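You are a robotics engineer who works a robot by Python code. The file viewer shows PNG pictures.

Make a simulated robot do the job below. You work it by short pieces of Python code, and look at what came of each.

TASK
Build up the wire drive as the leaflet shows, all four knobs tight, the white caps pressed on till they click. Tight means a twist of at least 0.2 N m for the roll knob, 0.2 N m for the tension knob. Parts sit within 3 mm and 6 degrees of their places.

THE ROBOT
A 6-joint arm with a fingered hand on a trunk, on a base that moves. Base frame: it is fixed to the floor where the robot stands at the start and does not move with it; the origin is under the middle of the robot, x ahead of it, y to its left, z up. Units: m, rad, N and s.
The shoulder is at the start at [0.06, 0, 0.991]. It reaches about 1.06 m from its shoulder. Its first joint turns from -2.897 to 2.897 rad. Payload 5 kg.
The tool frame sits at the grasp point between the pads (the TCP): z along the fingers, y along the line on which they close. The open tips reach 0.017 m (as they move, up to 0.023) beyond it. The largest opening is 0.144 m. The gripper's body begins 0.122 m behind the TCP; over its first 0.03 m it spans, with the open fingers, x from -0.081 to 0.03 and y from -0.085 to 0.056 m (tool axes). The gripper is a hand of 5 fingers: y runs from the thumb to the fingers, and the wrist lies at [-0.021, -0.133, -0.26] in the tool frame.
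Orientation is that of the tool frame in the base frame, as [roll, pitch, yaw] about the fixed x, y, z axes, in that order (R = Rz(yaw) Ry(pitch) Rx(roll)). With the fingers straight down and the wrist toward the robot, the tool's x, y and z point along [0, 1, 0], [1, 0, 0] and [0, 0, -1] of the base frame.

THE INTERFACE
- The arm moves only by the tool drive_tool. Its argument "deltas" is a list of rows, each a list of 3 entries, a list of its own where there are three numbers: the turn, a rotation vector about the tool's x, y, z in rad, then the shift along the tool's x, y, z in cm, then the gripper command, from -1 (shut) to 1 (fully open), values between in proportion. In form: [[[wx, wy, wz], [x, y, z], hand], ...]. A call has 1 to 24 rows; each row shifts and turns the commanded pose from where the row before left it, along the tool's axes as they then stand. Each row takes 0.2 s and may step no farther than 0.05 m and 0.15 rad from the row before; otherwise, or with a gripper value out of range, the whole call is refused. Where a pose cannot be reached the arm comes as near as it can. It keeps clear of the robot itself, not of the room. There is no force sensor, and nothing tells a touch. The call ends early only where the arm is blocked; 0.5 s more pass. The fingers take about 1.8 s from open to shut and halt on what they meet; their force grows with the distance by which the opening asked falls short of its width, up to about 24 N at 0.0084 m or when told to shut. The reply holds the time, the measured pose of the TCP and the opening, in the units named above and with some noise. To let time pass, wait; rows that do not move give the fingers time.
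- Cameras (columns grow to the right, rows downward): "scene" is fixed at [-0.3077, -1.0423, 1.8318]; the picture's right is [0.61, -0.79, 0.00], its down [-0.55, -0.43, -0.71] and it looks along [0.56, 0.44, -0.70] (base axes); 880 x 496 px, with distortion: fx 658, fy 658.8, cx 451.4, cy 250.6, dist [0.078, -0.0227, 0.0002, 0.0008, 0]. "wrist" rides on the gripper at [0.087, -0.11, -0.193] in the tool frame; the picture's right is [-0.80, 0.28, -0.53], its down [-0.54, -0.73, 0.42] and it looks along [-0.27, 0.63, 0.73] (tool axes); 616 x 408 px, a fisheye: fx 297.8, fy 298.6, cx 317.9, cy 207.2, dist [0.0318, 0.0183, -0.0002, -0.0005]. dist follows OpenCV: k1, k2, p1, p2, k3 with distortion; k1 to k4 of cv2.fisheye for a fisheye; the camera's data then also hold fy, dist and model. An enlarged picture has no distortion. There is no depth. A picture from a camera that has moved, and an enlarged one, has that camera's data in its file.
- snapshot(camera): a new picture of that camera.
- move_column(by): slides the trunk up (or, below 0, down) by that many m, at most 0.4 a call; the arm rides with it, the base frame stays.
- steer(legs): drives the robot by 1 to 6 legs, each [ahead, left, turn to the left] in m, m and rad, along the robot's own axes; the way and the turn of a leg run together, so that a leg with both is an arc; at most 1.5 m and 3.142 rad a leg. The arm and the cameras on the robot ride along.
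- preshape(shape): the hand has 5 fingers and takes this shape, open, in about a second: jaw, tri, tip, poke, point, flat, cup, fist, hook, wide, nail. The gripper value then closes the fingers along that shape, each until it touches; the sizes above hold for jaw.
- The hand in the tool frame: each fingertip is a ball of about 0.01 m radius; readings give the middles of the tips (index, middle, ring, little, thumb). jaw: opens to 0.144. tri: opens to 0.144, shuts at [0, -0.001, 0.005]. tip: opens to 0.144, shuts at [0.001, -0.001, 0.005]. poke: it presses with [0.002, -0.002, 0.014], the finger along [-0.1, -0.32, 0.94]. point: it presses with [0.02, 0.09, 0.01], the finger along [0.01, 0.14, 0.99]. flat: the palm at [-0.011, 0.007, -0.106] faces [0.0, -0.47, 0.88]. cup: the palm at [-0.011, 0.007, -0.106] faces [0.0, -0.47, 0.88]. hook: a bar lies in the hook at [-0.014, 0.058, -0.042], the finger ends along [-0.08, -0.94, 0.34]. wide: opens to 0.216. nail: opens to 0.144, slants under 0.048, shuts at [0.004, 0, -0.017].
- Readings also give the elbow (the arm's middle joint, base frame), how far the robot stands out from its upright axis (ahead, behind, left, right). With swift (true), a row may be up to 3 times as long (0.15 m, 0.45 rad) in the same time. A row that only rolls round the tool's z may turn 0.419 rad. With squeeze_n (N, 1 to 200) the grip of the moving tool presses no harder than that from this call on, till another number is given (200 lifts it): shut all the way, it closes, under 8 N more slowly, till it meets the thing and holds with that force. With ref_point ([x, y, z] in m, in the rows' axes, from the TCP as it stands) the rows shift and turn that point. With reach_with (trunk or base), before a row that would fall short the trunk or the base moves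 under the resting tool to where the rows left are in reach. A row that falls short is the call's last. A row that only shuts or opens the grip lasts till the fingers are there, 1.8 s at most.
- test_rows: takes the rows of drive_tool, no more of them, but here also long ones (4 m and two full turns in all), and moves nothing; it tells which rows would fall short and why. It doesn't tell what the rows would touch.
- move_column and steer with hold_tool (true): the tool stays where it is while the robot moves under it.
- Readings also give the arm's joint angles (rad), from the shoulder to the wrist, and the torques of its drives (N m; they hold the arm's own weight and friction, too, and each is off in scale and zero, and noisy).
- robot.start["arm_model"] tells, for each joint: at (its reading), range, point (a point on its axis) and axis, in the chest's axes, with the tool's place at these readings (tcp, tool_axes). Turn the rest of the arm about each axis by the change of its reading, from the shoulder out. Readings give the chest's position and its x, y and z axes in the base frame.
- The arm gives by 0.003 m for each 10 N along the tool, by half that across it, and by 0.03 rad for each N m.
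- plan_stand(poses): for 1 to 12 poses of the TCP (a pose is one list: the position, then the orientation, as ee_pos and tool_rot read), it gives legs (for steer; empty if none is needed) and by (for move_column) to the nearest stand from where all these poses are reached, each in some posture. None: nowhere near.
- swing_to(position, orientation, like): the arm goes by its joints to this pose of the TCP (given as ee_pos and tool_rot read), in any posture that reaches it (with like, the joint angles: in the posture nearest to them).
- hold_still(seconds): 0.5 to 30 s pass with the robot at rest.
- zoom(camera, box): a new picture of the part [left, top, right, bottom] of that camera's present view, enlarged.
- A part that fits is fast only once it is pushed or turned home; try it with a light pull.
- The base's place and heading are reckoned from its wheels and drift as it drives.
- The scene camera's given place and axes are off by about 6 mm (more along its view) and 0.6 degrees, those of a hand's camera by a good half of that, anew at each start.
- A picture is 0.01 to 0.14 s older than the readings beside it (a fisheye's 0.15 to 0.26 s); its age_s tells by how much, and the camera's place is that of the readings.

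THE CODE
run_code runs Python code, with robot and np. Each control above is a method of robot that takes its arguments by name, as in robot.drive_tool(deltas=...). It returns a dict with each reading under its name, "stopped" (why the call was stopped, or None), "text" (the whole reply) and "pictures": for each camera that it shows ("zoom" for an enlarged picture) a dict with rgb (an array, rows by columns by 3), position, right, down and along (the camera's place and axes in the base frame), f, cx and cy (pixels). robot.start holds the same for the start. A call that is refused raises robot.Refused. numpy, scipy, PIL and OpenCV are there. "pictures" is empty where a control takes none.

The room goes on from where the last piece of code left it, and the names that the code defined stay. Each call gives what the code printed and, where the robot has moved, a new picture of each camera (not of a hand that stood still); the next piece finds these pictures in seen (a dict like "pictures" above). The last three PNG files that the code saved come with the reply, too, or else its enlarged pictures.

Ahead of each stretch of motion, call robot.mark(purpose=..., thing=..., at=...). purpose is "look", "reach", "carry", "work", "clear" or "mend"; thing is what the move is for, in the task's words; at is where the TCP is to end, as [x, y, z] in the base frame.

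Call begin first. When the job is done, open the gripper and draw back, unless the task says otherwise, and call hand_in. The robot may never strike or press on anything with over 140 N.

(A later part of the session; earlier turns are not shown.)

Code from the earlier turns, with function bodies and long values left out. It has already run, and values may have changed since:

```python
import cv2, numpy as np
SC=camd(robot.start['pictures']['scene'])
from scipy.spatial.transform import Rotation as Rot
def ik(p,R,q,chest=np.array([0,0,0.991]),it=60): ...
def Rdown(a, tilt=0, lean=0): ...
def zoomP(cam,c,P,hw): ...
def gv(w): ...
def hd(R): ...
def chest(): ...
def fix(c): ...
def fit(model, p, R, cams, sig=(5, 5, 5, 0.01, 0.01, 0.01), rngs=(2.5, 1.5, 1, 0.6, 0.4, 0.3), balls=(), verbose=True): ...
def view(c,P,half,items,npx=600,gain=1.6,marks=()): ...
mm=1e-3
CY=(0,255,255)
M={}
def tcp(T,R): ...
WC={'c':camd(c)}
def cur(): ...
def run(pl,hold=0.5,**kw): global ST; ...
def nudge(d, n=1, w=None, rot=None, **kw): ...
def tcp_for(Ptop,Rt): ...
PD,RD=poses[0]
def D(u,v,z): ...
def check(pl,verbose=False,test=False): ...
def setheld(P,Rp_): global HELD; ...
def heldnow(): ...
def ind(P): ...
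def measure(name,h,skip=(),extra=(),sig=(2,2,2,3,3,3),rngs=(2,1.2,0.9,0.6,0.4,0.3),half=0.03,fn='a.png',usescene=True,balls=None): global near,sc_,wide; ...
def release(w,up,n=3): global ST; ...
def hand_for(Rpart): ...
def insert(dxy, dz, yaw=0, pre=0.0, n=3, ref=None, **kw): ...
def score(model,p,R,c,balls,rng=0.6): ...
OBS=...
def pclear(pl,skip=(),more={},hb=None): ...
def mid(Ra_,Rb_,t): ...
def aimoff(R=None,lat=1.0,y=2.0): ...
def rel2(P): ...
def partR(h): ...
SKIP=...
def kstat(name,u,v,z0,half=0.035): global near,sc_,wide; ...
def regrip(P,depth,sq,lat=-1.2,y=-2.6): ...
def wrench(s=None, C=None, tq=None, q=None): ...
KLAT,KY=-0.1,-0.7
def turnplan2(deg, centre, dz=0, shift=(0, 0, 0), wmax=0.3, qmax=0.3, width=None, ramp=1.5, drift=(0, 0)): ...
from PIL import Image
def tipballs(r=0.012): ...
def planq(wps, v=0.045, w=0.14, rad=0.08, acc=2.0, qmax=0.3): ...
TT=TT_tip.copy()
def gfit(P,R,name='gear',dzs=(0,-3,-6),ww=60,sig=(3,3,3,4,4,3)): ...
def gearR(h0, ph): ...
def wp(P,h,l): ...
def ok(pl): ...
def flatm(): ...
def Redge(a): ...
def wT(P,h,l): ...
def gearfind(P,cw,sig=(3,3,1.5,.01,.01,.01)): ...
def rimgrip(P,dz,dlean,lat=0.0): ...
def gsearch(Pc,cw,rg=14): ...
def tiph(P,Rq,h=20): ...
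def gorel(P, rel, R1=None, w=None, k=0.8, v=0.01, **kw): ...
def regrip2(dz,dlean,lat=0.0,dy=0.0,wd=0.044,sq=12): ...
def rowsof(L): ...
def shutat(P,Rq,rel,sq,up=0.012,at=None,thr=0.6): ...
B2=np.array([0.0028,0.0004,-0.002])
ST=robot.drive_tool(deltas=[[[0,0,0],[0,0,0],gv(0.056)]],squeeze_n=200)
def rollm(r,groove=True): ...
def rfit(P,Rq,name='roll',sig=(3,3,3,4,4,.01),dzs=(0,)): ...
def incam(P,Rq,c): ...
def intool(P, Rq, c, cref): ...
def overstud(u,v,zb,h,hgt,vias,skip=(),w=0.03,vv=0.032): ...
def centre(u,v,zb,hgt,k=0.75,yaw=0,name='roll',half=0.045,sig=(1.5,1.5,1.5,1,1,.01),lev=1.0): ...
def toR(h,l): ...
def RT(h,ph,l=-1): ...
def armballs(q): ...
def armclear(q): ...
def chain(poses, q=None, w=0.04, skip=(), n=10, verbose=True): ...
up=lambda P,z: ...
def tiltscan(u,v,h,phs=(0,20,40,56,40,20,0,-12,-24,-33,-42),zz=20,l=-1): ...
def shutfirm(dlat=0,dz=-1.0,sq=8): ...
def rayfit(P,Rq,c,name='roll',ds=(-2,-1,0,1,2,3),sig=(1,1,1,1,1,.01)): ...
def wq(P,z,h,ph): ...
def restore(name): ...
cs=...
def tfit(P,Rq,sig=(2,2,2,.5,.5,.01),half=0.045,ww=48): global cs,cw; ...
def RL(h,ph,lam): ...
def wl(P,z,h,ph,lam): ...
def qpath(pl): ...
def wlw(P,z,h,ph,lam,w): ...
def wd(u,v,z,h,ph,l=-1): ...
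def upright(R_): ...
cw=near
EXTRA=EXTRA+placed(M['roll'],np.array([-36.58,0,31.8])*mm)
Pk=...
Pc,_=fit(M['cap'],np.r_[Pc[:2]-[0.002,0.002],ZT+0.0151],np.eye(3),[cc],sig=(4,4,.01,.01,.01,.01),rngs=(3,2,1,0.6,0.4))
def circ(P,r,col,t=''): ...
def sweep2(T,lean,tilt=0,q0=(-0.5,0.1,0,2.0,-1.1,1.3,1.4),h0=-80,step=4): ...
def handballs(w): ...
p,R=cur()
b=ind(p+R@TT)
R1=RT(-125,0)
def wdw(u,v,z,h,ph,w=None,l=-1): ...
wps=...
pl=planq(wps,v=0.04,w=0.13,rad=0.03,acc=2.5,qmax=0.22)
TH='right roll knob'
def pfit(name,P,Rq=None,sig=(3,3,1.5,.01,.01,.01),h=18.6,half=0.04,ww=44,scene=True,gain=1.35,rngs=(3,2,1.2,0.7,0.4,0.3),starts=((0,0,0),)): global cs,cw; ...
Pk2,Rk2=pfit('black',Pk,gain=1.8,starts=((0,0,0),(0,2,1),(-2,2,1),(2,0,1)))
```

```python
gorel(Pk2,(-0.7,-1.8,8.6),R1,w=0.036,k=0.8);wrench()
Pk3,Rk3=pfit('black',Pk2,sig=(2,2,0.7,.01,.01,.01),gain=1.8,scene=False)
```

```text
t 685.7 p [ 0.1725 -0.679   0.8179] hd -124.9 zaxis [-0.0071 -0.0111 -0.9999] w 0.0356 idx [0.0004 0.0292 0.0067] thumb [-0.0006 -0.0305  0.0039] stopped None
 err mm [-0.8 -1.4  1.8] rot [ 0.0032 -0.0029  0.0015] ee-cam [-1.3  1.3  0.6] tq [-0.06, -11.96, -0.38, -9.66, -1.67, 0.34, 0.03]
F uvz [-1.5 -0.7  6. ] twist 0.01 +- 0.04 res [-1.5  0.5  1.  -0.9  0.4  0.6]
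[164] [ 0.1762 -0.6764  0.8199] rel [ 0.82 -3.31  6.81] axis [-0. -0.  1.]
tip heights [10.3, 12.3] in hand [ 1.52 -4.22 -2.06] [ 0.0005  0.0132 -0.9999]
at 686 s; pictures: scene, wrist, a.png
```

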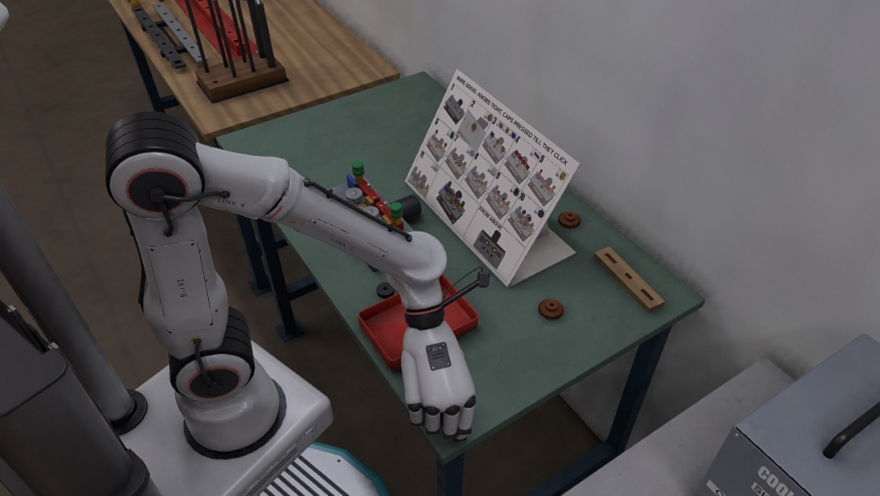

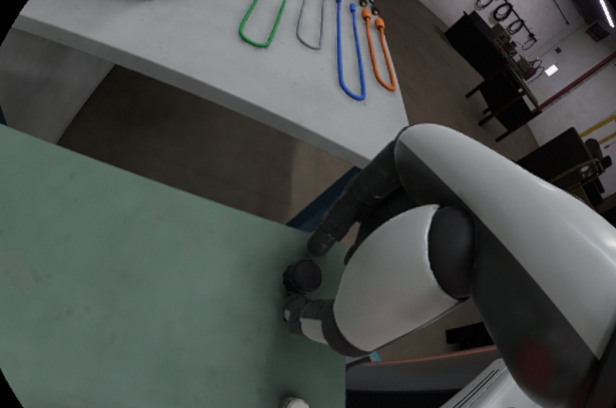

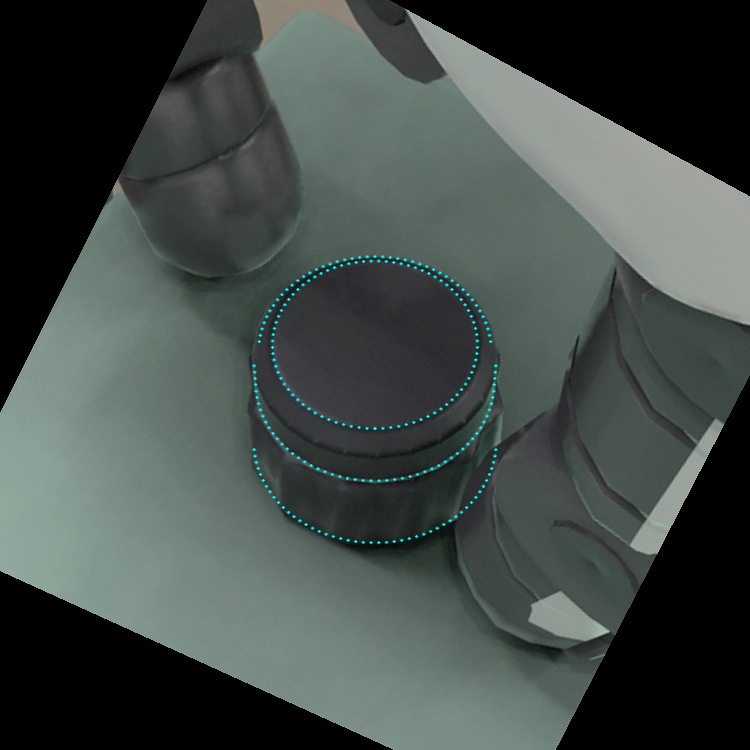

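```python
p0=cur()[0];shutfirm(1.4,0.3,sq=10);wrench();setheld(Pk3,np.eye(3))
robot.mark(purpose='carry',thing=TH,at=list(map(float,tcp(D(36.58,0,50),Rdown(120,0,-1)))));nudge([0,0,0.011],3);wrench()
P_,R_=heldnow();Pk4,Rk4=pfit('black',P_,R_,sig=(2,2,1.5,3,3,.01),gain=1.8,scene=False,starts=((0,0,0),(0,0,-3),(0,0,-8),(-1,-1,0)))
```

```text
t 687.6 p [ 0.1737 -0.6794  0.8177] hd -125.1 zaxis [-0.0052 -0.0112 -0.9999] w 0.0202 idx [0.001  0.0167 0.0055] thumb [ 0.0006 -0.0249  0.0035] stopped None
 err mm [ 0.   0.4 -0.6] rot [-0.0002 -0.002  -0.0031] ee-cam [-2.2  0.9 -0.8] tq [0.52, -11.79, -0.56, -9.32, -1.67, 0.72, -0.09]
F uvz [-1.6  1.1  5.3] twist -0.03 +- 0.04 res [-0.6  0.9 -0.  -0.3  0.3  0.1]
t 689.1 p [ 0.1749 -0.6797  0.8271] hd -125.1 zaxis [-0.0095 -0.0146 -0.9998] w 0.0196 idx [0.001  0.0167 0.0055] thumb [ 0.0006 -0.0249  0.0035] stopped None
 err mm [ 1.3 -0.3 -1.6] rot [-0.0033  0.0044  0.0003] ee-cam [-2.4  0.3 -0.1] tq [-0.18, -13.75, -0.56, -11.63, -1.9, 0.52, 0.02]
F uvz [ 0.  -0.2  0.2] twist 0.01 +- 0.04 res [-0.4  0.6  0.1 -0.3  0.2  0.1]
[137, 129, 92, 136] [ 0.1781 -0.6755  0.8294] rel [-0.48 -4.31  7.15] axis [0.021 0.037 0.999]
tip heights [10.1, 13.2] in hand [ 0.22 -5.19 -2.42] [-0.0036 -0.0252 -0.9997]
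at 689 s; pictures: scene, wrist, a.png
```

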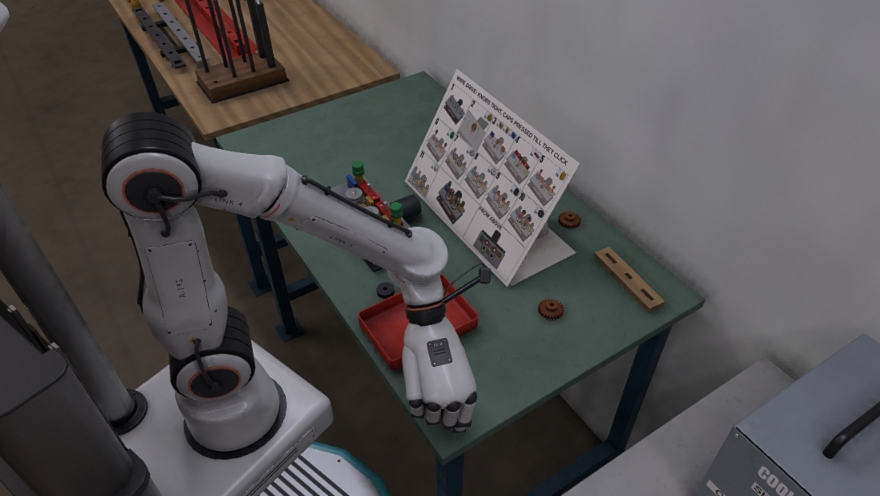

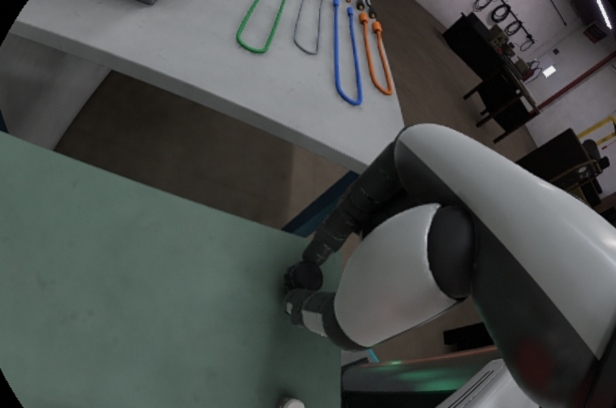

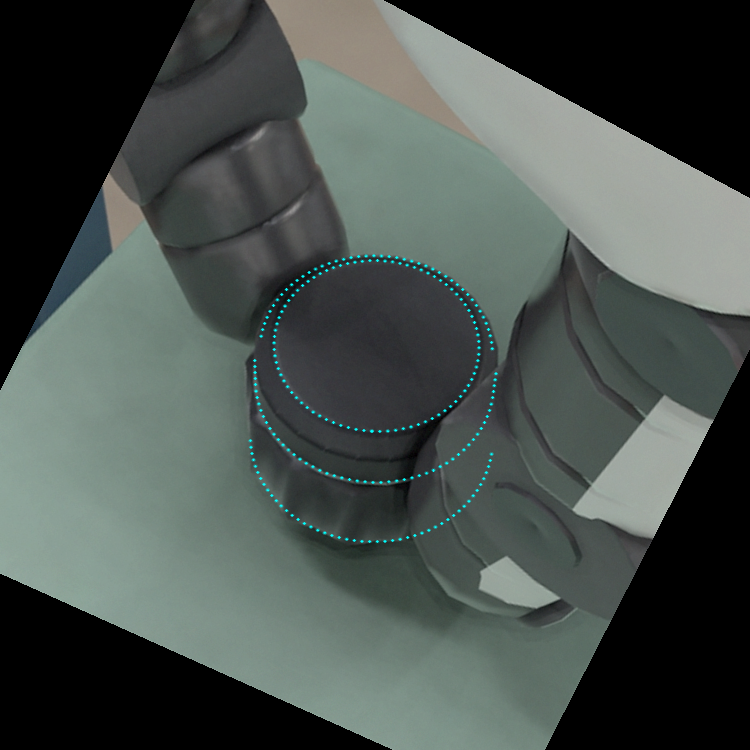

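```python
setheld(Pk4,Rk4);OBS.pop('knob1',None)
Rt=hand_for(partR(120));print(hd(Rt),Rot.from_matrix(Rdown(120,0,-1).T@Rt).as_rotvec(degrees=True))
Rt=mid(Rdown(120,0,-1),Rt,0.6)
def wh(u,v,z,h,l=-1): R_=Rdown(h,0,l);return (tcp_for(D(u,v,z),R_),R_,None)
wps=[wh(490,-55,-15,-123),wh(420,45,35,-100,1),wh(300,85,85,-50,4),wh(180,55,118,10,3),wh(90,10,118,70,0),(tcp_for(D(36.58,0,92)-B2*0.5,Rdown(112,0,-1)),Rdown(112,0,-1),None),(tcp_for(D(36.58,0,64)-B2*0.5,Rt),Rt,None)]
pl=planq(wps,v=0.05,w=0.25,rad=0.03,acc=2.5,qmax=0.33);pclear(pl,hb=lambda w_:handballs(0.024));Q=qpath(pl);check(pl);print(robot.test_rows(deltas=pl['rows'][:24])['text'][:200])
```

```text
120.0040237954542 [ 2.2638 -0.2116 -0.0082]
least clearance [((13.1, 'thumb', 'rR'), 22), ((13.8, 'tnail', 'table'), 0), ((15.9, 'tnail', 'kR'), 21)]
joint travel [0.6 0.8 0.  0.8 1.8 1.7 4.6] (153, 'kR')
rows 23 ikerr 0.0000 maxdq 0.32 sv 0.074 q4 1.63..2.39 q [-0.02  0.33  0.    1.63 -0.04  1.85 -2.79] leaf ('idx', np.float64(0.121))
every row is in reach
fingertips at the last pose, as now bent (base frame): [[0.402, -0.245, 0.928], [0.423, -0.255, 1.017], [0.445, -0.246, 1.026], [0.46, -0.238, 1.033], [0.424, -0.28, 0.929]]
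at 689 s; pictures: scene, wrist
```

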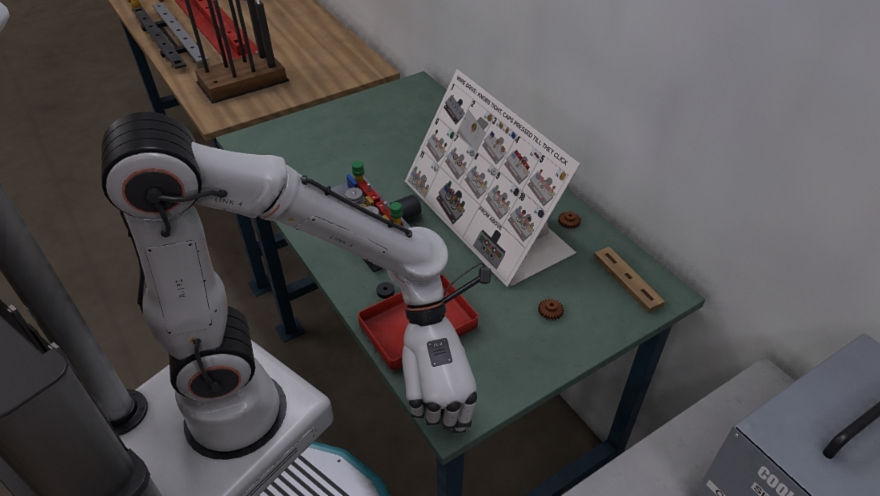

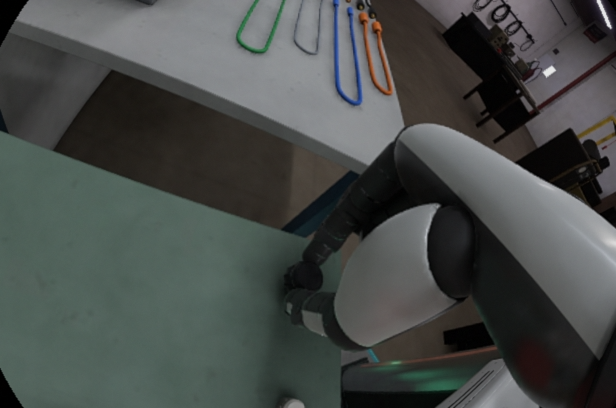

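```python
robot.mark(purpose='carry',thing=TH,at=list(map(float,pl['P'][-1]-[0,0,0.008])));run(pl,swift=True);wrench()
P_,R_=measure('black',0.0186,skip=SKIP,extra=EXTRA,sig=(2,2,2,2,2,.01),half=0.04)
```

```text
t 695.3 p [ 0.4101 -0.257   0.9345] hd 119.8 zaxis [ 0.0024 -0.0076 -1.    ] w 0.0196 idx [0.0009 0.0183 0.0063] thumb [-0.0002 -0.0237  0.0043] stopped None
 err mm [-3.2  2.3  1.9] rot [-0.0033  0.0026 -0.0044] ee-cam [-0.4 -0.6 -0.1] tq [0.06, -25.37, -0.75, -13.42, 1.57, 2.02, -0.04]
F uvz [-0.3  0.3 -0.3] twist -0.06 +- 0.06 res [ 0.7  0.6  0.2  0.3  0.2 -0.3]
reg shift mm [ 0.14  3.55 -1.45] deg [-0.08  0.5   0.17] scores [1693, 1692, 951, 899, 798]
fit [ 0.4117 -0.2584  0.9355] d mm [-1.   -0.28  0.02] deg [-0.13 -0.53  0.  ] inl [0.53, 0.56]
top [33.18 -6.86 65.47] bottom [33.14 -7.09 46.87] rel [ 1.5 -3.6  7.3] axis [0.002 0.013 1.   ] yaw -6.7
at 695 s; pictures: scene, wrist, a.png
```

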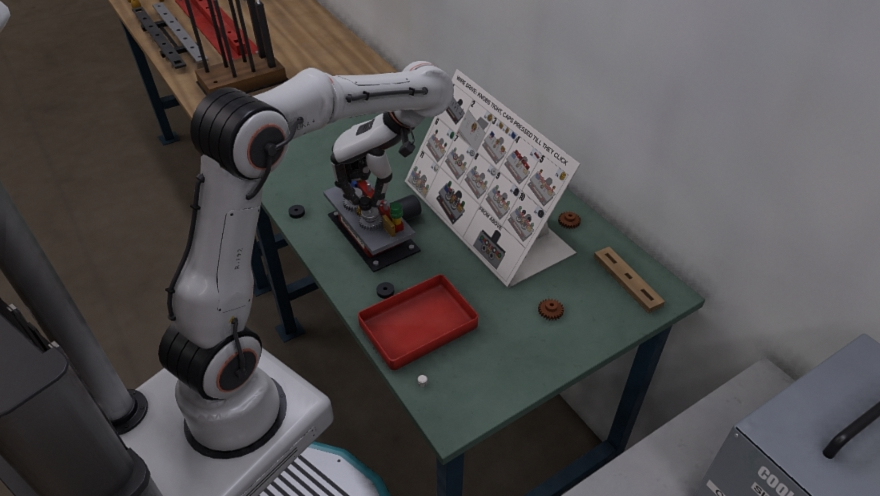

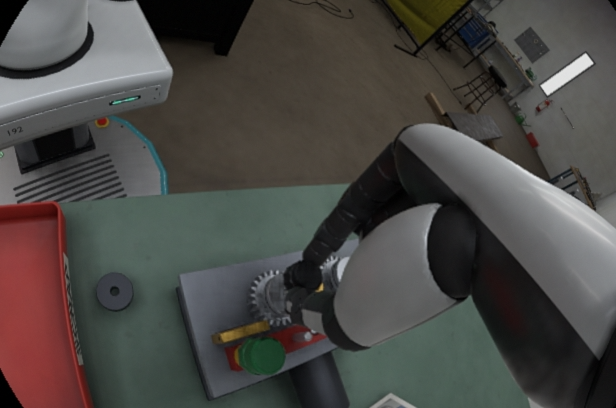

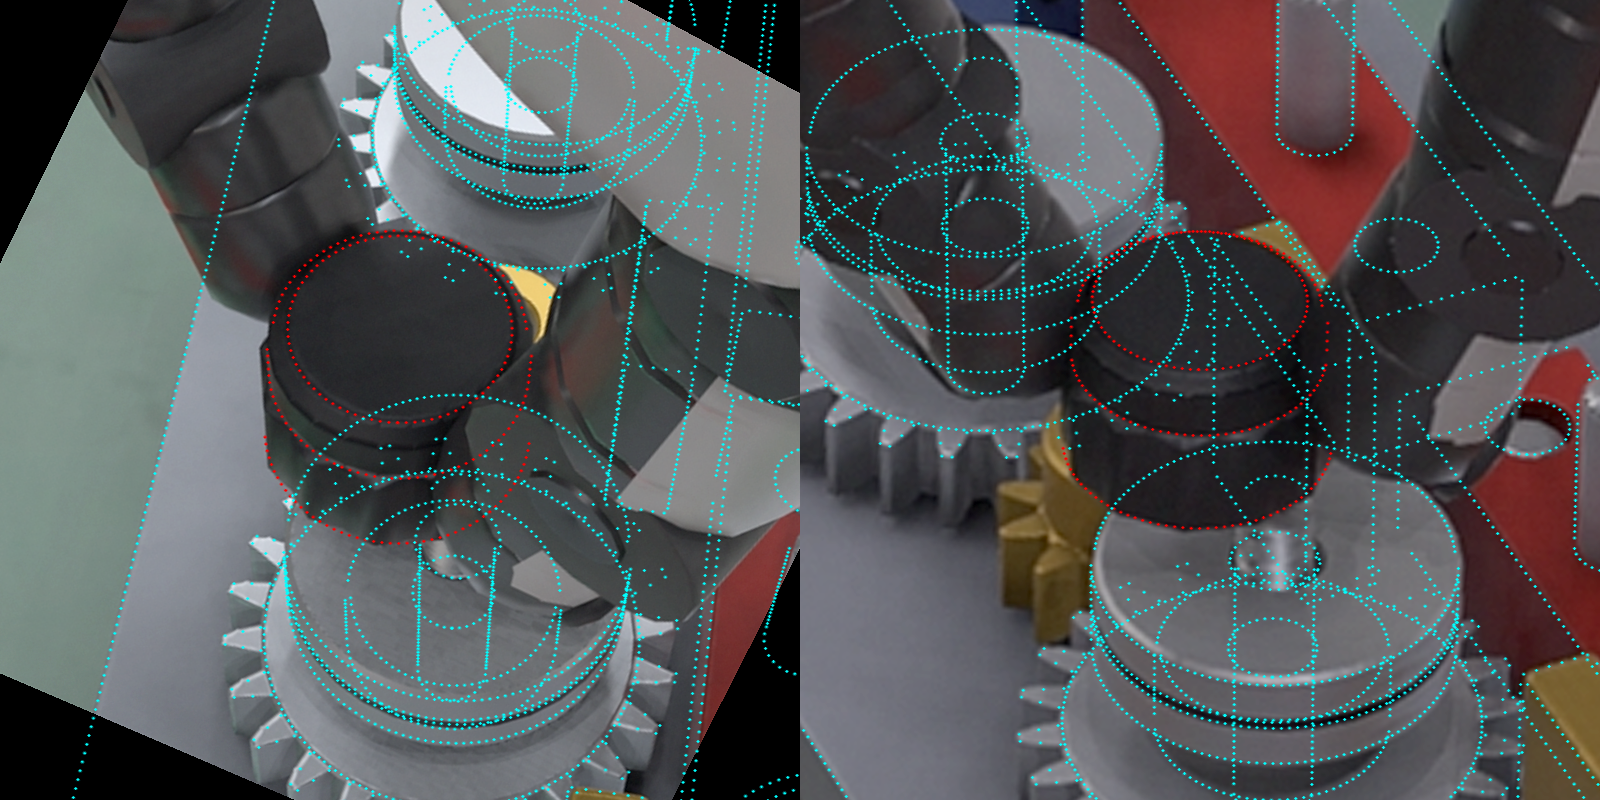

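```python
P_,R_=centre(36.58,0,42.0,18.6,k=0.8,name='black',half=0.04,lev=0.5)
```

```text
t 696.8 p [ 0.4156 -0.2612  0.9292] hd 120.1 zaxis [ 0.0083 -0.0122 -0.9999] w 0.0196 idx [0.0009 0.0183 0.0063] thumb [-0.0002 -0.0237  0.0043] stopped None
 err mm [ 0.9 -3.4  1. ] rot [-0.0001 -0.0089  0.0027] ee-cam [-0.6 -0.6 -0.2] tq [0.04, -25.92, -0.6, -13.39, 1.56, 1.86, -0.01]
reg shift mm [-0.3   2.3  -1.69] deg [-0.05  0.16  0.13] scores [1708, 1113, 943, 930, 841]
fit [ 0.4167 -0.2638  0.9301] d mm [-0.02 -0.07  0.07] deg [-0.22 -0.04  0.  ] inl [0.55, 0.6]
top [36.8  -0.34 60.04] bottom [36.83 -0.31 41.44] rel [ 1.5 -3.6  7.4] axis [-0.001 -0.002  1.   ] yaw -6.5
at 697 s; pictures: scene, wrist, a.png
```

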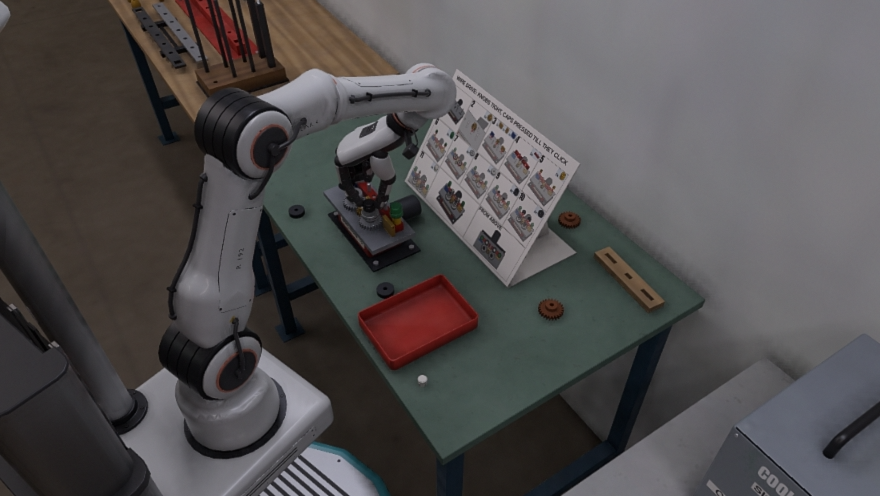

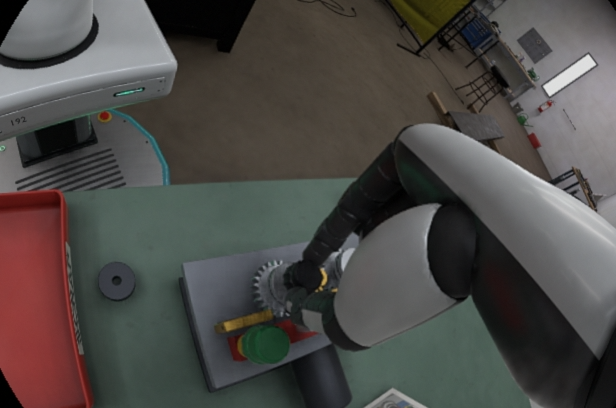

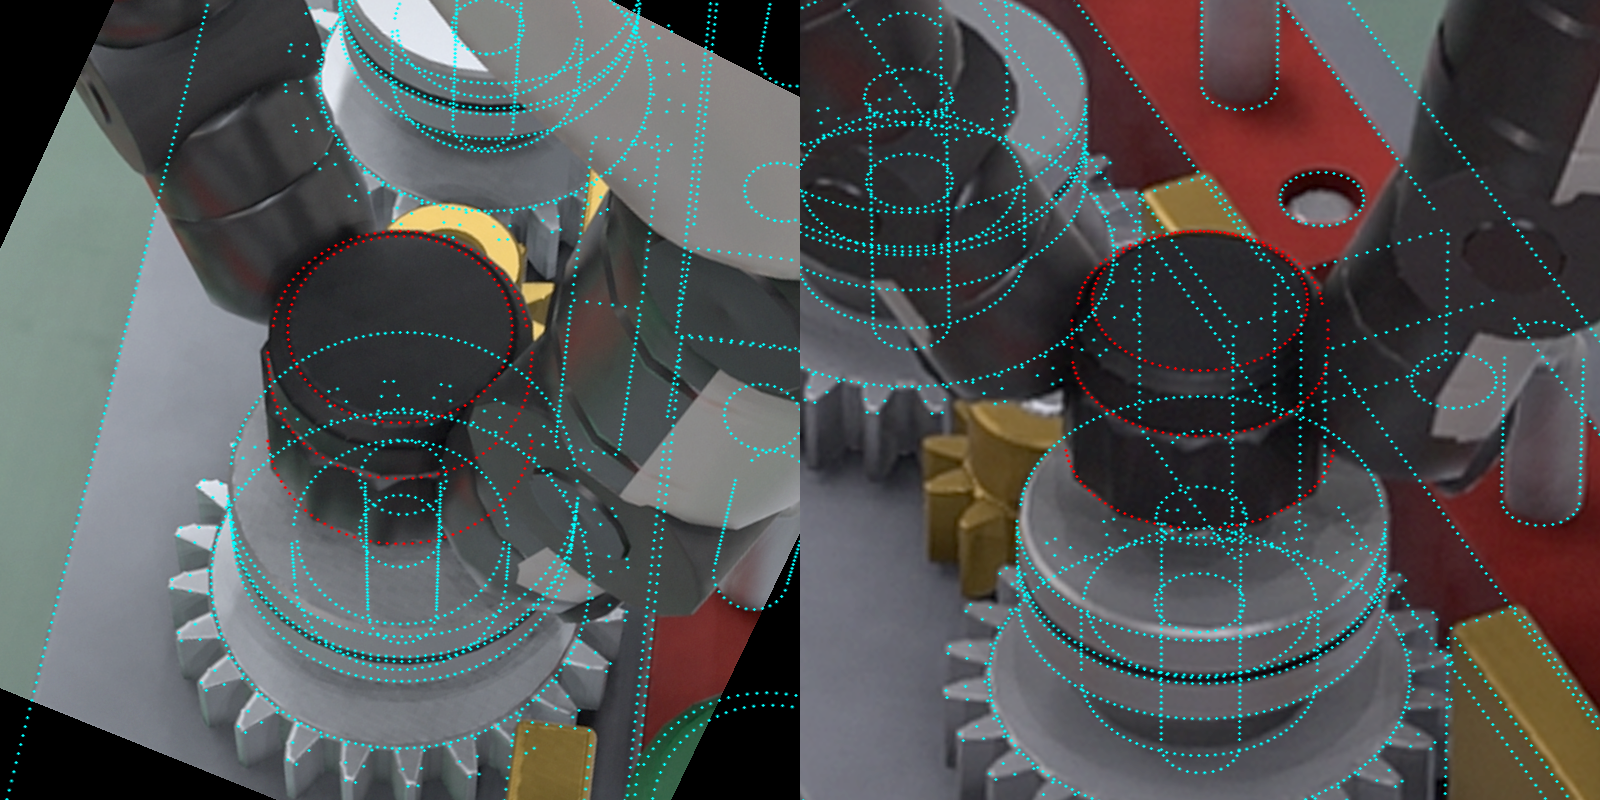

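```python
insert((-0.1,0.2),6.0,n=3);F,_=wrench()
P_,R_=measure('black',0.0186,skip=SKIP,extra=EXTRA,sig=(1.5,1.5,2,1,1,.01),half=0.04)
```

```text
t 698.4 p [ 0.4159 -0.2625  0.9234] hd 120.1 zaxis [ 0.0103 -0.0084 -0.9999] w 0.0204 idx [0.0009 0.0183 0.0063] thumb [-0.0015 -0.0231  0.0037] stopped None
 err mm [ 0.4 -3.6  1.9] rot [ 0.0047 -0.0047 -0.0025] ee-cam [-1.6  0.3  1.9] tq [0.25, -24.46, -0.29, -12.32, 0.85, 1.68, 0.0]
F uvz [-1.7  0.7  2.6] twist -0.07 +- 0.06 res [-0.6  0.4 -0.6 -0.4 -0.   0.2]
reg shift mm [-0.88  3.01 -0.29] deg [-0.18  0.35  0.14] scores [1649, 934, 916, 913, 751]
fit [ 0.417  -0.2636  0.9261] d mm [0.54 0.73 0.43] deg [-0.04 -0.18 -0.  ] inl [0.56, 0.55]
top [36.54 -0.1  56.02] bottom [36.54 -0.04 37.42] rel [ 2.  -2.9  7.8] axis [-0.    -0.003  1.   ] yaw -6.5
at 698 s; pictures: scene, wrist, a.png
```

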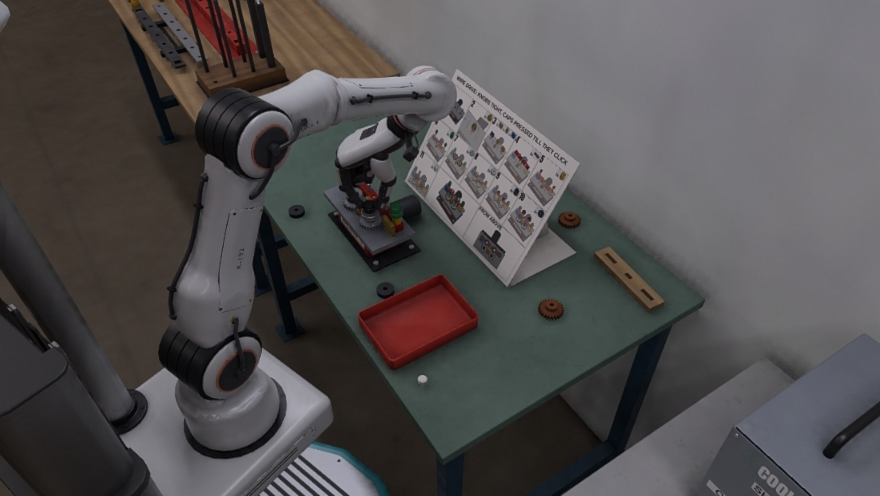

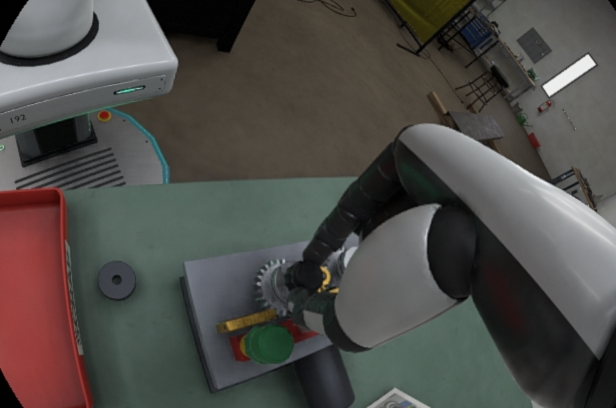

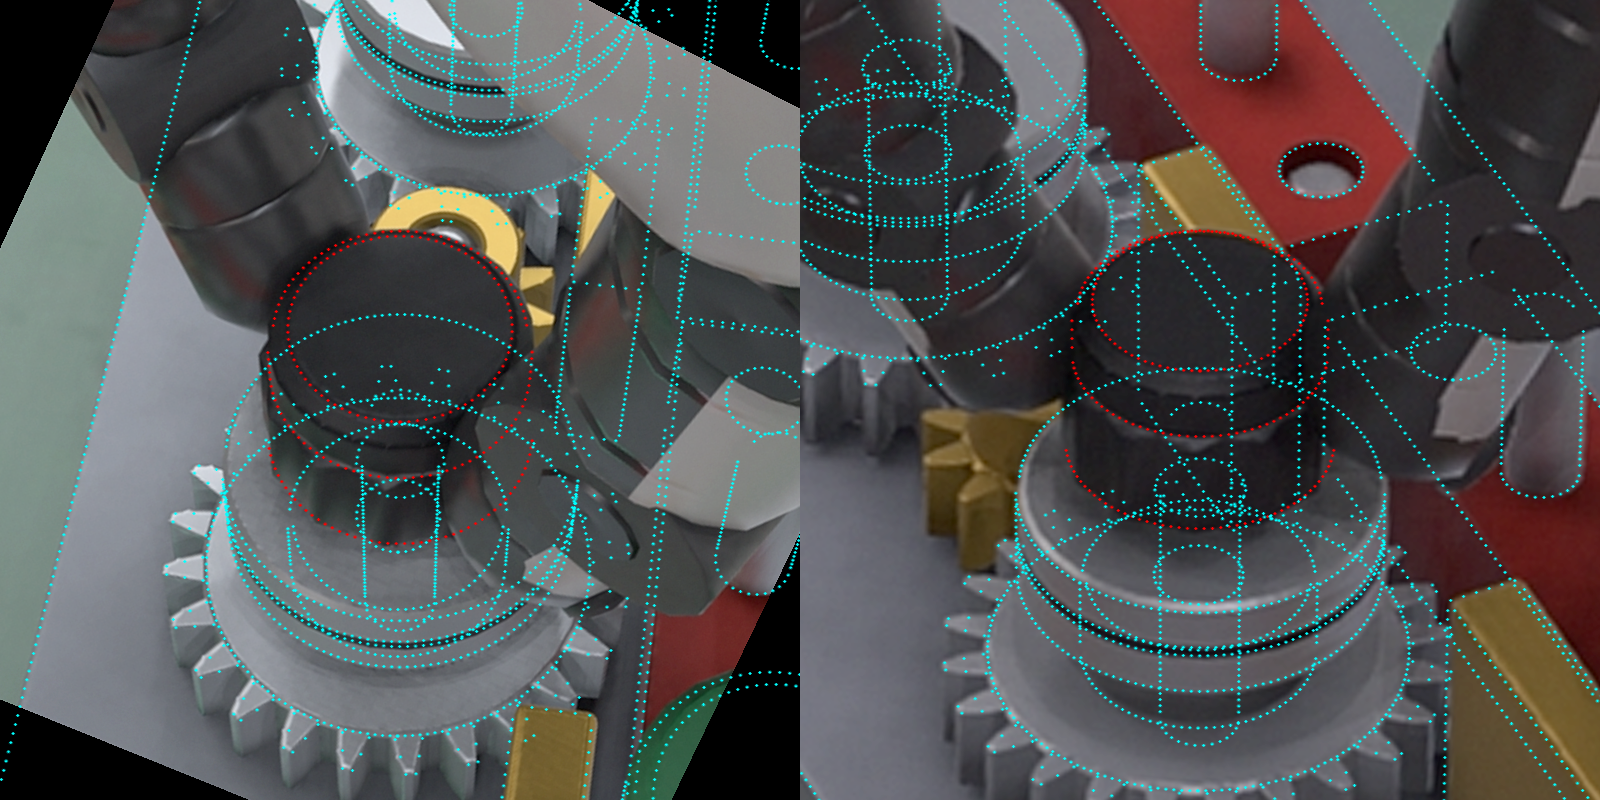

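```python
print(KLAT,KY,rel2(P_))
def kc(P): 
    R=cur()[1];return np.array(P)+aimoff(R,0.9,1.6)
hb24=lambda w_:handballs(max(w_,0.024))
pl=turnplan2(-316,kc(P_),dz=-316*1.25/360,wmax=0.3,qmax=0.36,width=0,shift=(F[0]/2.6*0.6,F[1]/2.6*0.6,0))
assert check(pl);pclear(pl,skip=['rR'],hb=hb24)
robot.mark(purpose='work',thing=TH,at=list(map(float,pl['P'][-1])));run(pl,swift=True);F,tw=wrench()
if 'rR' not in SKIP: SKIP.append('rR')
zk=54.9;P2=kstat('black',36.58,0,zk)
```

```text
-0.1 -0.7 [-0.26 -3.54  7.77]
rows 23 ikerr 0.0000 maxdq 0.35 sv 0.053 q4 1.41..2.27 q [-0.16  0.48  0.    1.43 -0.56  2.27  2.75] leaf ('wrist', np.float64(0.165))
least clearance [((2.3, 'idx', 'kR'), 14), ((2.5, 'idx', 'kR'), 14), ((3.4, 'inail', 'apR'), 11)]
t 703.9 p [ 0.4123 -0.2638  0.9226] hd 164.2 zaxis [ 0.0179 -0.001  -0.9998] w 0.018 idx [0.0009 0.0183 0.0063] thumb [-0.0015 -0.0231  0.0037] stopped None
 err mm [-0.9 -3.6  0.7] rot [ 0.0025 -0.0053 -0.0003] ee-cam [1.3 0.5 1.5] tq [2.29, -26.38, -0.64, -10.0, -0.57, 0.95, 0.09]
F uvz [-4.1 -0.3  6.1] twist -0.02 +- 0.06 res [ 3.3 -1.2  1.6  1.7  0.1 -1.2]
reg shift mm [ 0.31  2.09 -1.16] deg [ 0.28  0.18 -0.01] scores [2021, 2020, 2017, 877, 732]
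knob top z 54.96 score 91
wrist z 54.95 in hand lat,y,z [-0.04 -3.77  8.29]
at 704 s; pictures: scene, wrist, a.png
```

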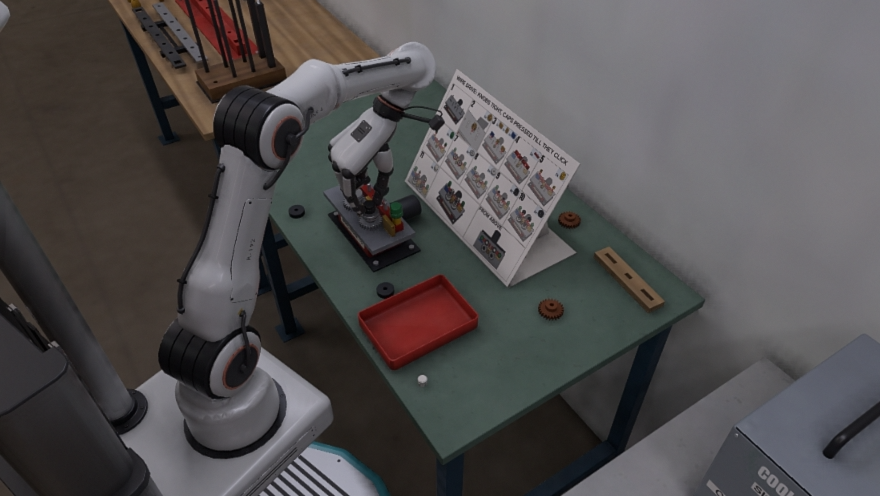

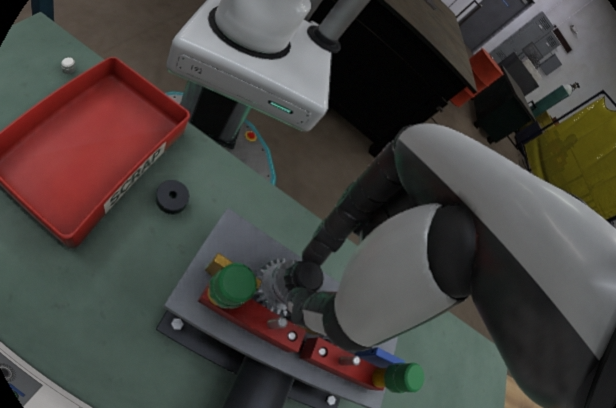

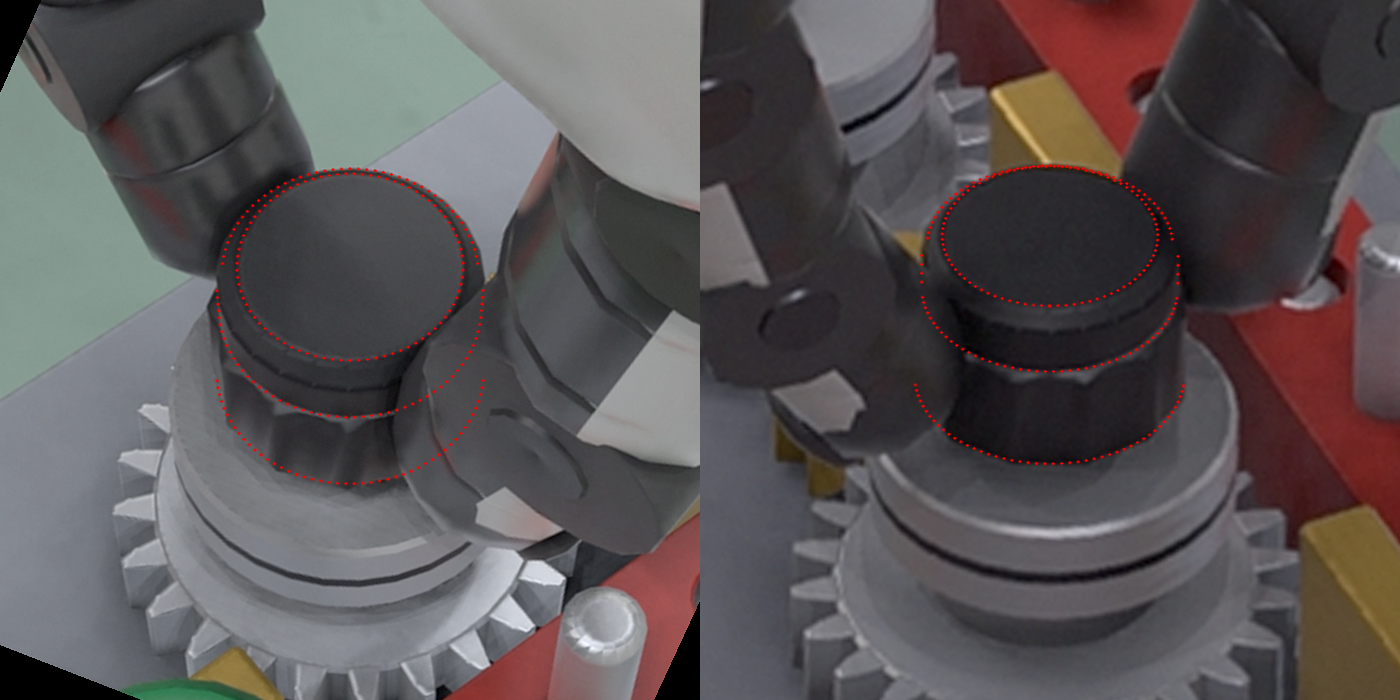

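```python
def swing3(to,P,F,depth,width=0.036,lat=-0.4,y=-1.6,lift=12,wmax=0.3,qmax=0.36,ramp=1.5,lean=-1,endoff=(0,0,0),edge=50):
    # open hand swings back about the knob, lifted over the pin, and comes down at the given depth
    p,R=cur();h=hd(R);deg=(to-h)%360;cp,cR=chest();q=np.array(ST['joint angles']);N=int(abs(deg)/2)+2;ts=np.linspace(0,1,N);cost=[0]
    r=rel2(P);C0=np.array(P)+aimoff(R,0.9,1.6);Tn=p+R@TT
    eR=Rot.from_matrix(Rdown(h,0,lean).T@R).as_rotvec();sm=lambda x:np.clip(x,0,1)**2*(3-2*np.clip(x,0,1))
    def pose(t):
        a=deg*t;k=sm(a/min(60,deg));R_=Rdown(h+a,0,lean)@Rot.from_rotvec(eR*(1-k)).as_matrix();k2=sm(a/25)
        o=np.array([r[0],r[1]])*(1-k2)+np.array([lat,y])*k2
        T=C0-aimoff(R_,o[0]+0.9,o[1]+1.6)+RD@np.r_[F[:2]/5.5,0]*mm*k2+RD@np.array(endoff)*mm*t
        up_=min(sm(a/edge*1.5),sm((deg-a)/edge));T[2]=P[2]+(-(r[2]*(1-t)+depth*t)+F[2]/2.5*k2+lift*up_+endoff[2]*t)*mm
        return tcp(T,R_),R_
    Rp=R;pp=p
    for t in ts[1:]:
        a,b_=pose(t);q2,e_,sv=ik(cR.T@(a-cp),cR.T@b_,q,np.zeros(3));cost.append(max(np.abs(q2-q).max()/qmax if t>ts[1] else 0,Rot.from_matrix(Rp.T@b_).magnitude()/wmax,np.linalg.norm(a-pp)/0.009 if t>ts[1] else 0));q=q2;Rp=b_;pp=a
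    s=np.cumsum(cost);n=min(24,max(2,int(np.ceil(s[-1]+ramp))));k=np.arange(n)+0.5;sp=np.minimum(1,np.minimum(k,n-k)/ramp);tt=np.interp(np.r_[0,np.cumsum(sp/sp.sum())]*s[-1],s,ts)
    PP,RM=[list(x) for x in zip(*[pose(t) for t in tt])];PP[0]=p;RM[0]=R
    rows=[[Rot.from_matrix(RM[i].T@RM[i+1]).as_rotvec().round(6).tolist(),(100*RM[i].T@(PP[i+1]-PP[i])).round(4).tolist(),gv(width)] for i in range(n)]
    return dict(rows=rows,P=np.array(PP),R=np.array(RM),w=width)
OBS['bkR']=('c',36.58,0,13.4,32,55)
pl=swing3(124,P2,F,6.5);assert check(pl);pclear(pl,skip=['rR','bkR'],hb=handballs);pclear(pl,skip=[k for k in OBS if k!='bkR'],hb=handballs)
print([ind(a+b_@TT).round(1).tolist() for a,b_ in zip(pl['P'],pl['R'])][::3])
```

```text
rows 24 ikerr 0.0000 maxdq 0.35 sv 0.051 q4 1.38..2.28 q [-0.01  0.37  0.    1.6  -0.08  1.92 -2.88] leaf ('wrist', np.float64(0.167))
least clearance [((2.5, 'tnail', 'apR'), 0), ((2.6, 'tnail', 'apR'), 0), ((3.0, 'thumb', 'kR'), 22)]
least clearance [((1.2, 'thumb', 'bkR'), 0), ((1.2, 'thumb', 'bkR'), 0), ((2.3, 'thumb', 'bkR'), 1)]
[[36.8, -3.7, 46.7], [36.4, -1.9, 61.3], [36.8, -2.1, 61.6], [37.2, -2.0, 61.8], [37.3, -1.6, 62.1], [37.2, -1.4, 62.3], [37.1, -1.2, 62.4], [36.7, -1.1, 61.1], [36.4, -1.3, 50.9]]
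at 704 s; pictures: none, as the robot has not moved
```

```python
def back3(to,P,F,depth,u,skip,**kw):
    pl=swing3(to,P,F,depth,**kw);assert check(pl);pclear(pl,skip=skip,hb=handballs)
    robot.mark(purpose='reach',thing=TH,at=list(map(float,pl['P'][-1])));release(pl['w'],0);run(pl,swift=True,hold=0.5)
    return kstat('black',u,0,ind(P)[2])
P2=back3(124,P2,F,6.5,36.58,['rR','bkR']);wrench()
```

```text
rows 24 ikerr 0.0000 maxdq 0.35 sv 0.051 q4 1.38..2.28 q [-0.01  0.37  0.    1.6  -0.08  1.92 -2.88] leaf ('wrist', np.float64(0.167))
least clearance [((2.5, 'tnail', 'apR'), 0), ((2.6, 'tnail', 'apR'), 0), ((3.0, 'thumb', 'kR'), 22)]
t 711.6 p [ 0.4171 -0.2642  0.9247] hd 123.9 zaxis [-0.0015  0.0114 -0.9999] w 0.0363 idx [-0.0001  0.0297  0.0065] thumb [ 0.0002 -0.0304  0.004 ] stopped None
 err mm [ 1.1 -2.2 -1. ] rot [-0.003  -0.0082 -0.0024] ee-cam [-0.6 -0.7 -0.1] tq [-0.03, -26.18, -0.5, -13.29, 1.5, 2.05, 0.04]
reg shift mm [-0.1   3.47 -0.84] deg [0.04 0.54 0.09] scores [1447, 1094, 989, 888, 780]
knob top z 55.10 score 94
wrist z 55.01 in hand lat,y,z [ 0.93 -1.53  6.  ]
F uvz [-0.1  0.1  0.2] twist 0.04 +- 0.06 res [-0.2  0.6 -0.4 -0.2  0.1  0.1]
at 712 s; pictures: scene, wrist, a.png
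```

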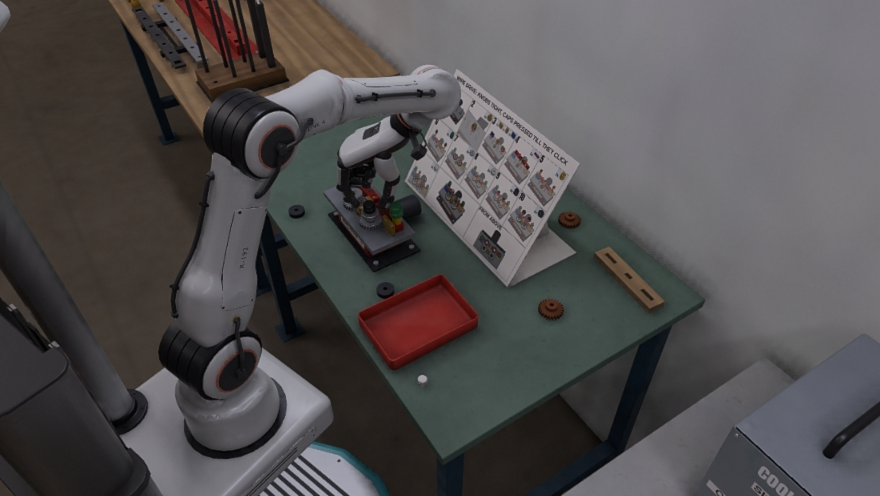

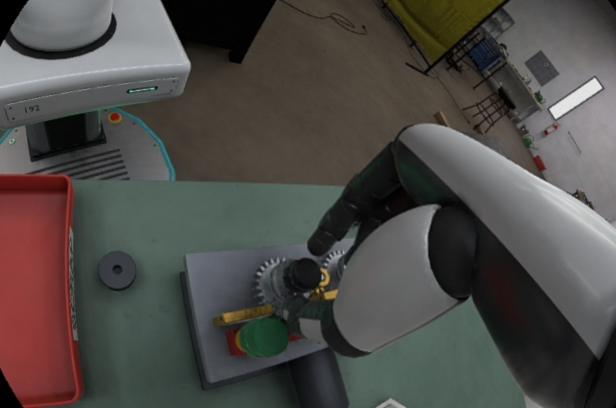

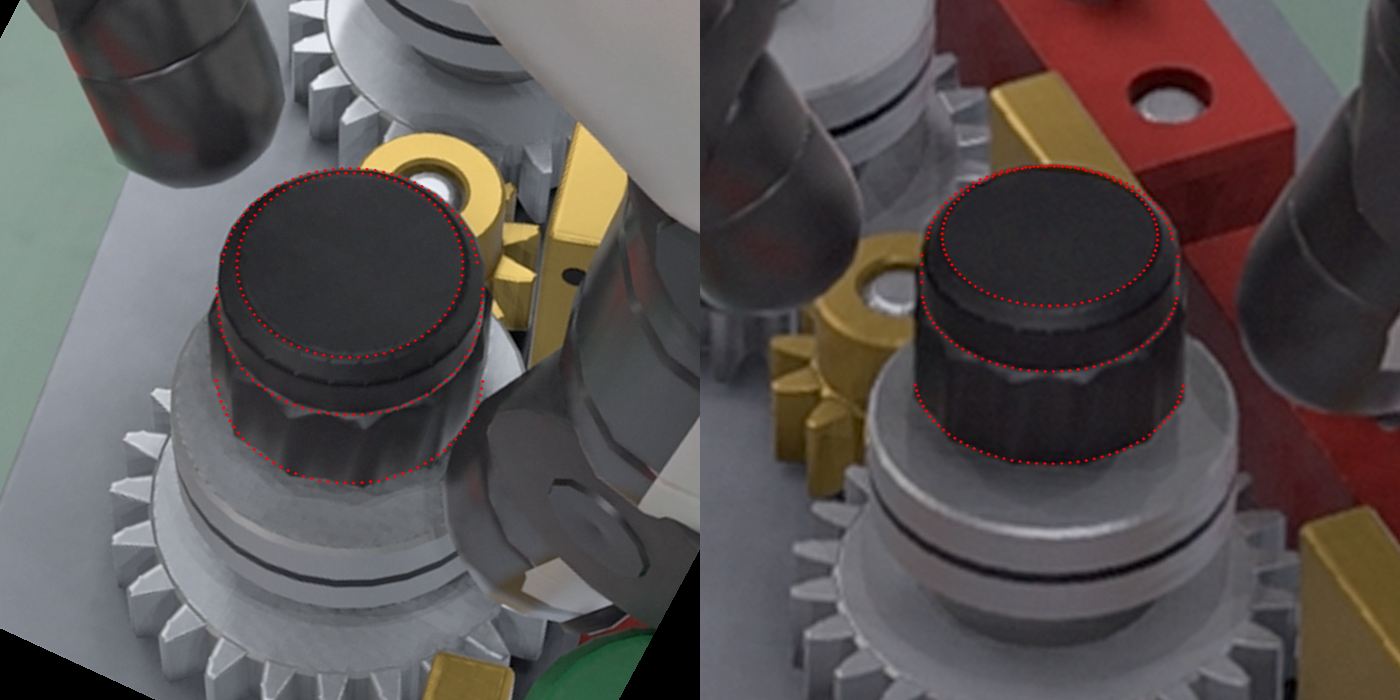

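```python
def fwd3(to,P,depth,u,skip,sq=12,drift=(-1.0,0),dzx=0.7,lat=-0.4,y=-2.3,wmax=0.3):
    robot.mark(purpose='work',thing=TH,at=list(map(float,cur()[0])))
    regrip(P,depth,sq,lat=lat,y=y);print('closed:',end=' ');F,_=wrench();F=F*np.clip(np.linalg.norm(F[:2])-1,0,1)
    h=hd(cur()[1]);deg=-((h-to)%360);p,R=cur();C=p+R@TT+aimoff(R,lat+0.9,y+1.6)
    pl=turnplan2(deg,C,dz=deg*1.25/360+dzx*abs(deg)/320,wmax=wmax,qmax=0.36,width=0,drift=np.array(drift)*abs(deg)/320,shift=(F[0]/2.6,F[1]/2.6,0))
    assert check(pl);pclear(pl,skip=skip,hb=hb24)
    run(pl,swift=True,hold=0.5);F,tw=wrench();P2=kstat('black',u,0,ind(P)[2]+deg*1.25/360);return P2,F,tw
P2,F,tw=fwd3(-198,P2,6.5,36.58,['rR','bkR'])
```

```text
t 713.3 p [ 0.4144 -0.2639  0.9242] hd 123.8 zaxis [-0.0033  0.0131 -0.9999] w 0.0192 idx [0.0012 0.0186 0.006 ] thumb [-0.0003 -0.0218  0.004 ] stopped None
 err mm [-1.2 -3.1  0.9] rot [ 0.0009 -0.0076 -0.0034] ee-cam [-0.8  0.   1.4] tq [1.53, -26.52, -0.51, -14.14, 1.05, 1.5, -0.07]
closed: F uvz [-1.8 -2.5 -1.1] twist -0.01 +- 0.06 res [ 1.2  1.   0.3  0.6  0.4 -0.5]
rows 24 ikerr 0.0000 maxdq 0.35 sv 0.049 q4 1.39..2.30 q [-0.14  0.49  0.    1.42 -0.55  2.29  2.75] leaf ('wrist', np.float64(0.157))
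least clearance [((4.5, 'idx', 'kR'), 15), ((4.6, 'idx', 'kR'), 14), ((4.7, 'idx', 'kR'), 14)]
t 719.1 p [ 0.4134 -0.2626  0.9248] hd 161.9 zaxis [-0.014   0.0063 -0.9999] w 0.0193 idx [0.0023 0.0172 0.0058] thumb [ 0.0016 -0.0228  0.0047] stopped None
 err mm [ 0.7 -0.2  1. ] rot [-0.0035  0.0047 -0.001 ] ee-cam [ 0.6 -0.9 -0.1] tq [0.23, -29.53, -0.43, -12.43, 0.6, 1.95, 0.04]
F uvz [-0.6  0.2 -0.1] twist 0.01 +- 0.06 res [ 0.5 -0.7  0.6  0.3 -0.1 -0.1]
reg shift mm [-0.39  0.84 -1.99] deg [0.32 0.06 0.17] scores [1951, 1875, 1869, 861, 785]
knob top z 53.73 score 88
wrist z 53.80 in hand lat,y,z [-0.14 -3.49  5.79]
at 719 s; pictures: scene, wrist, a.png
```

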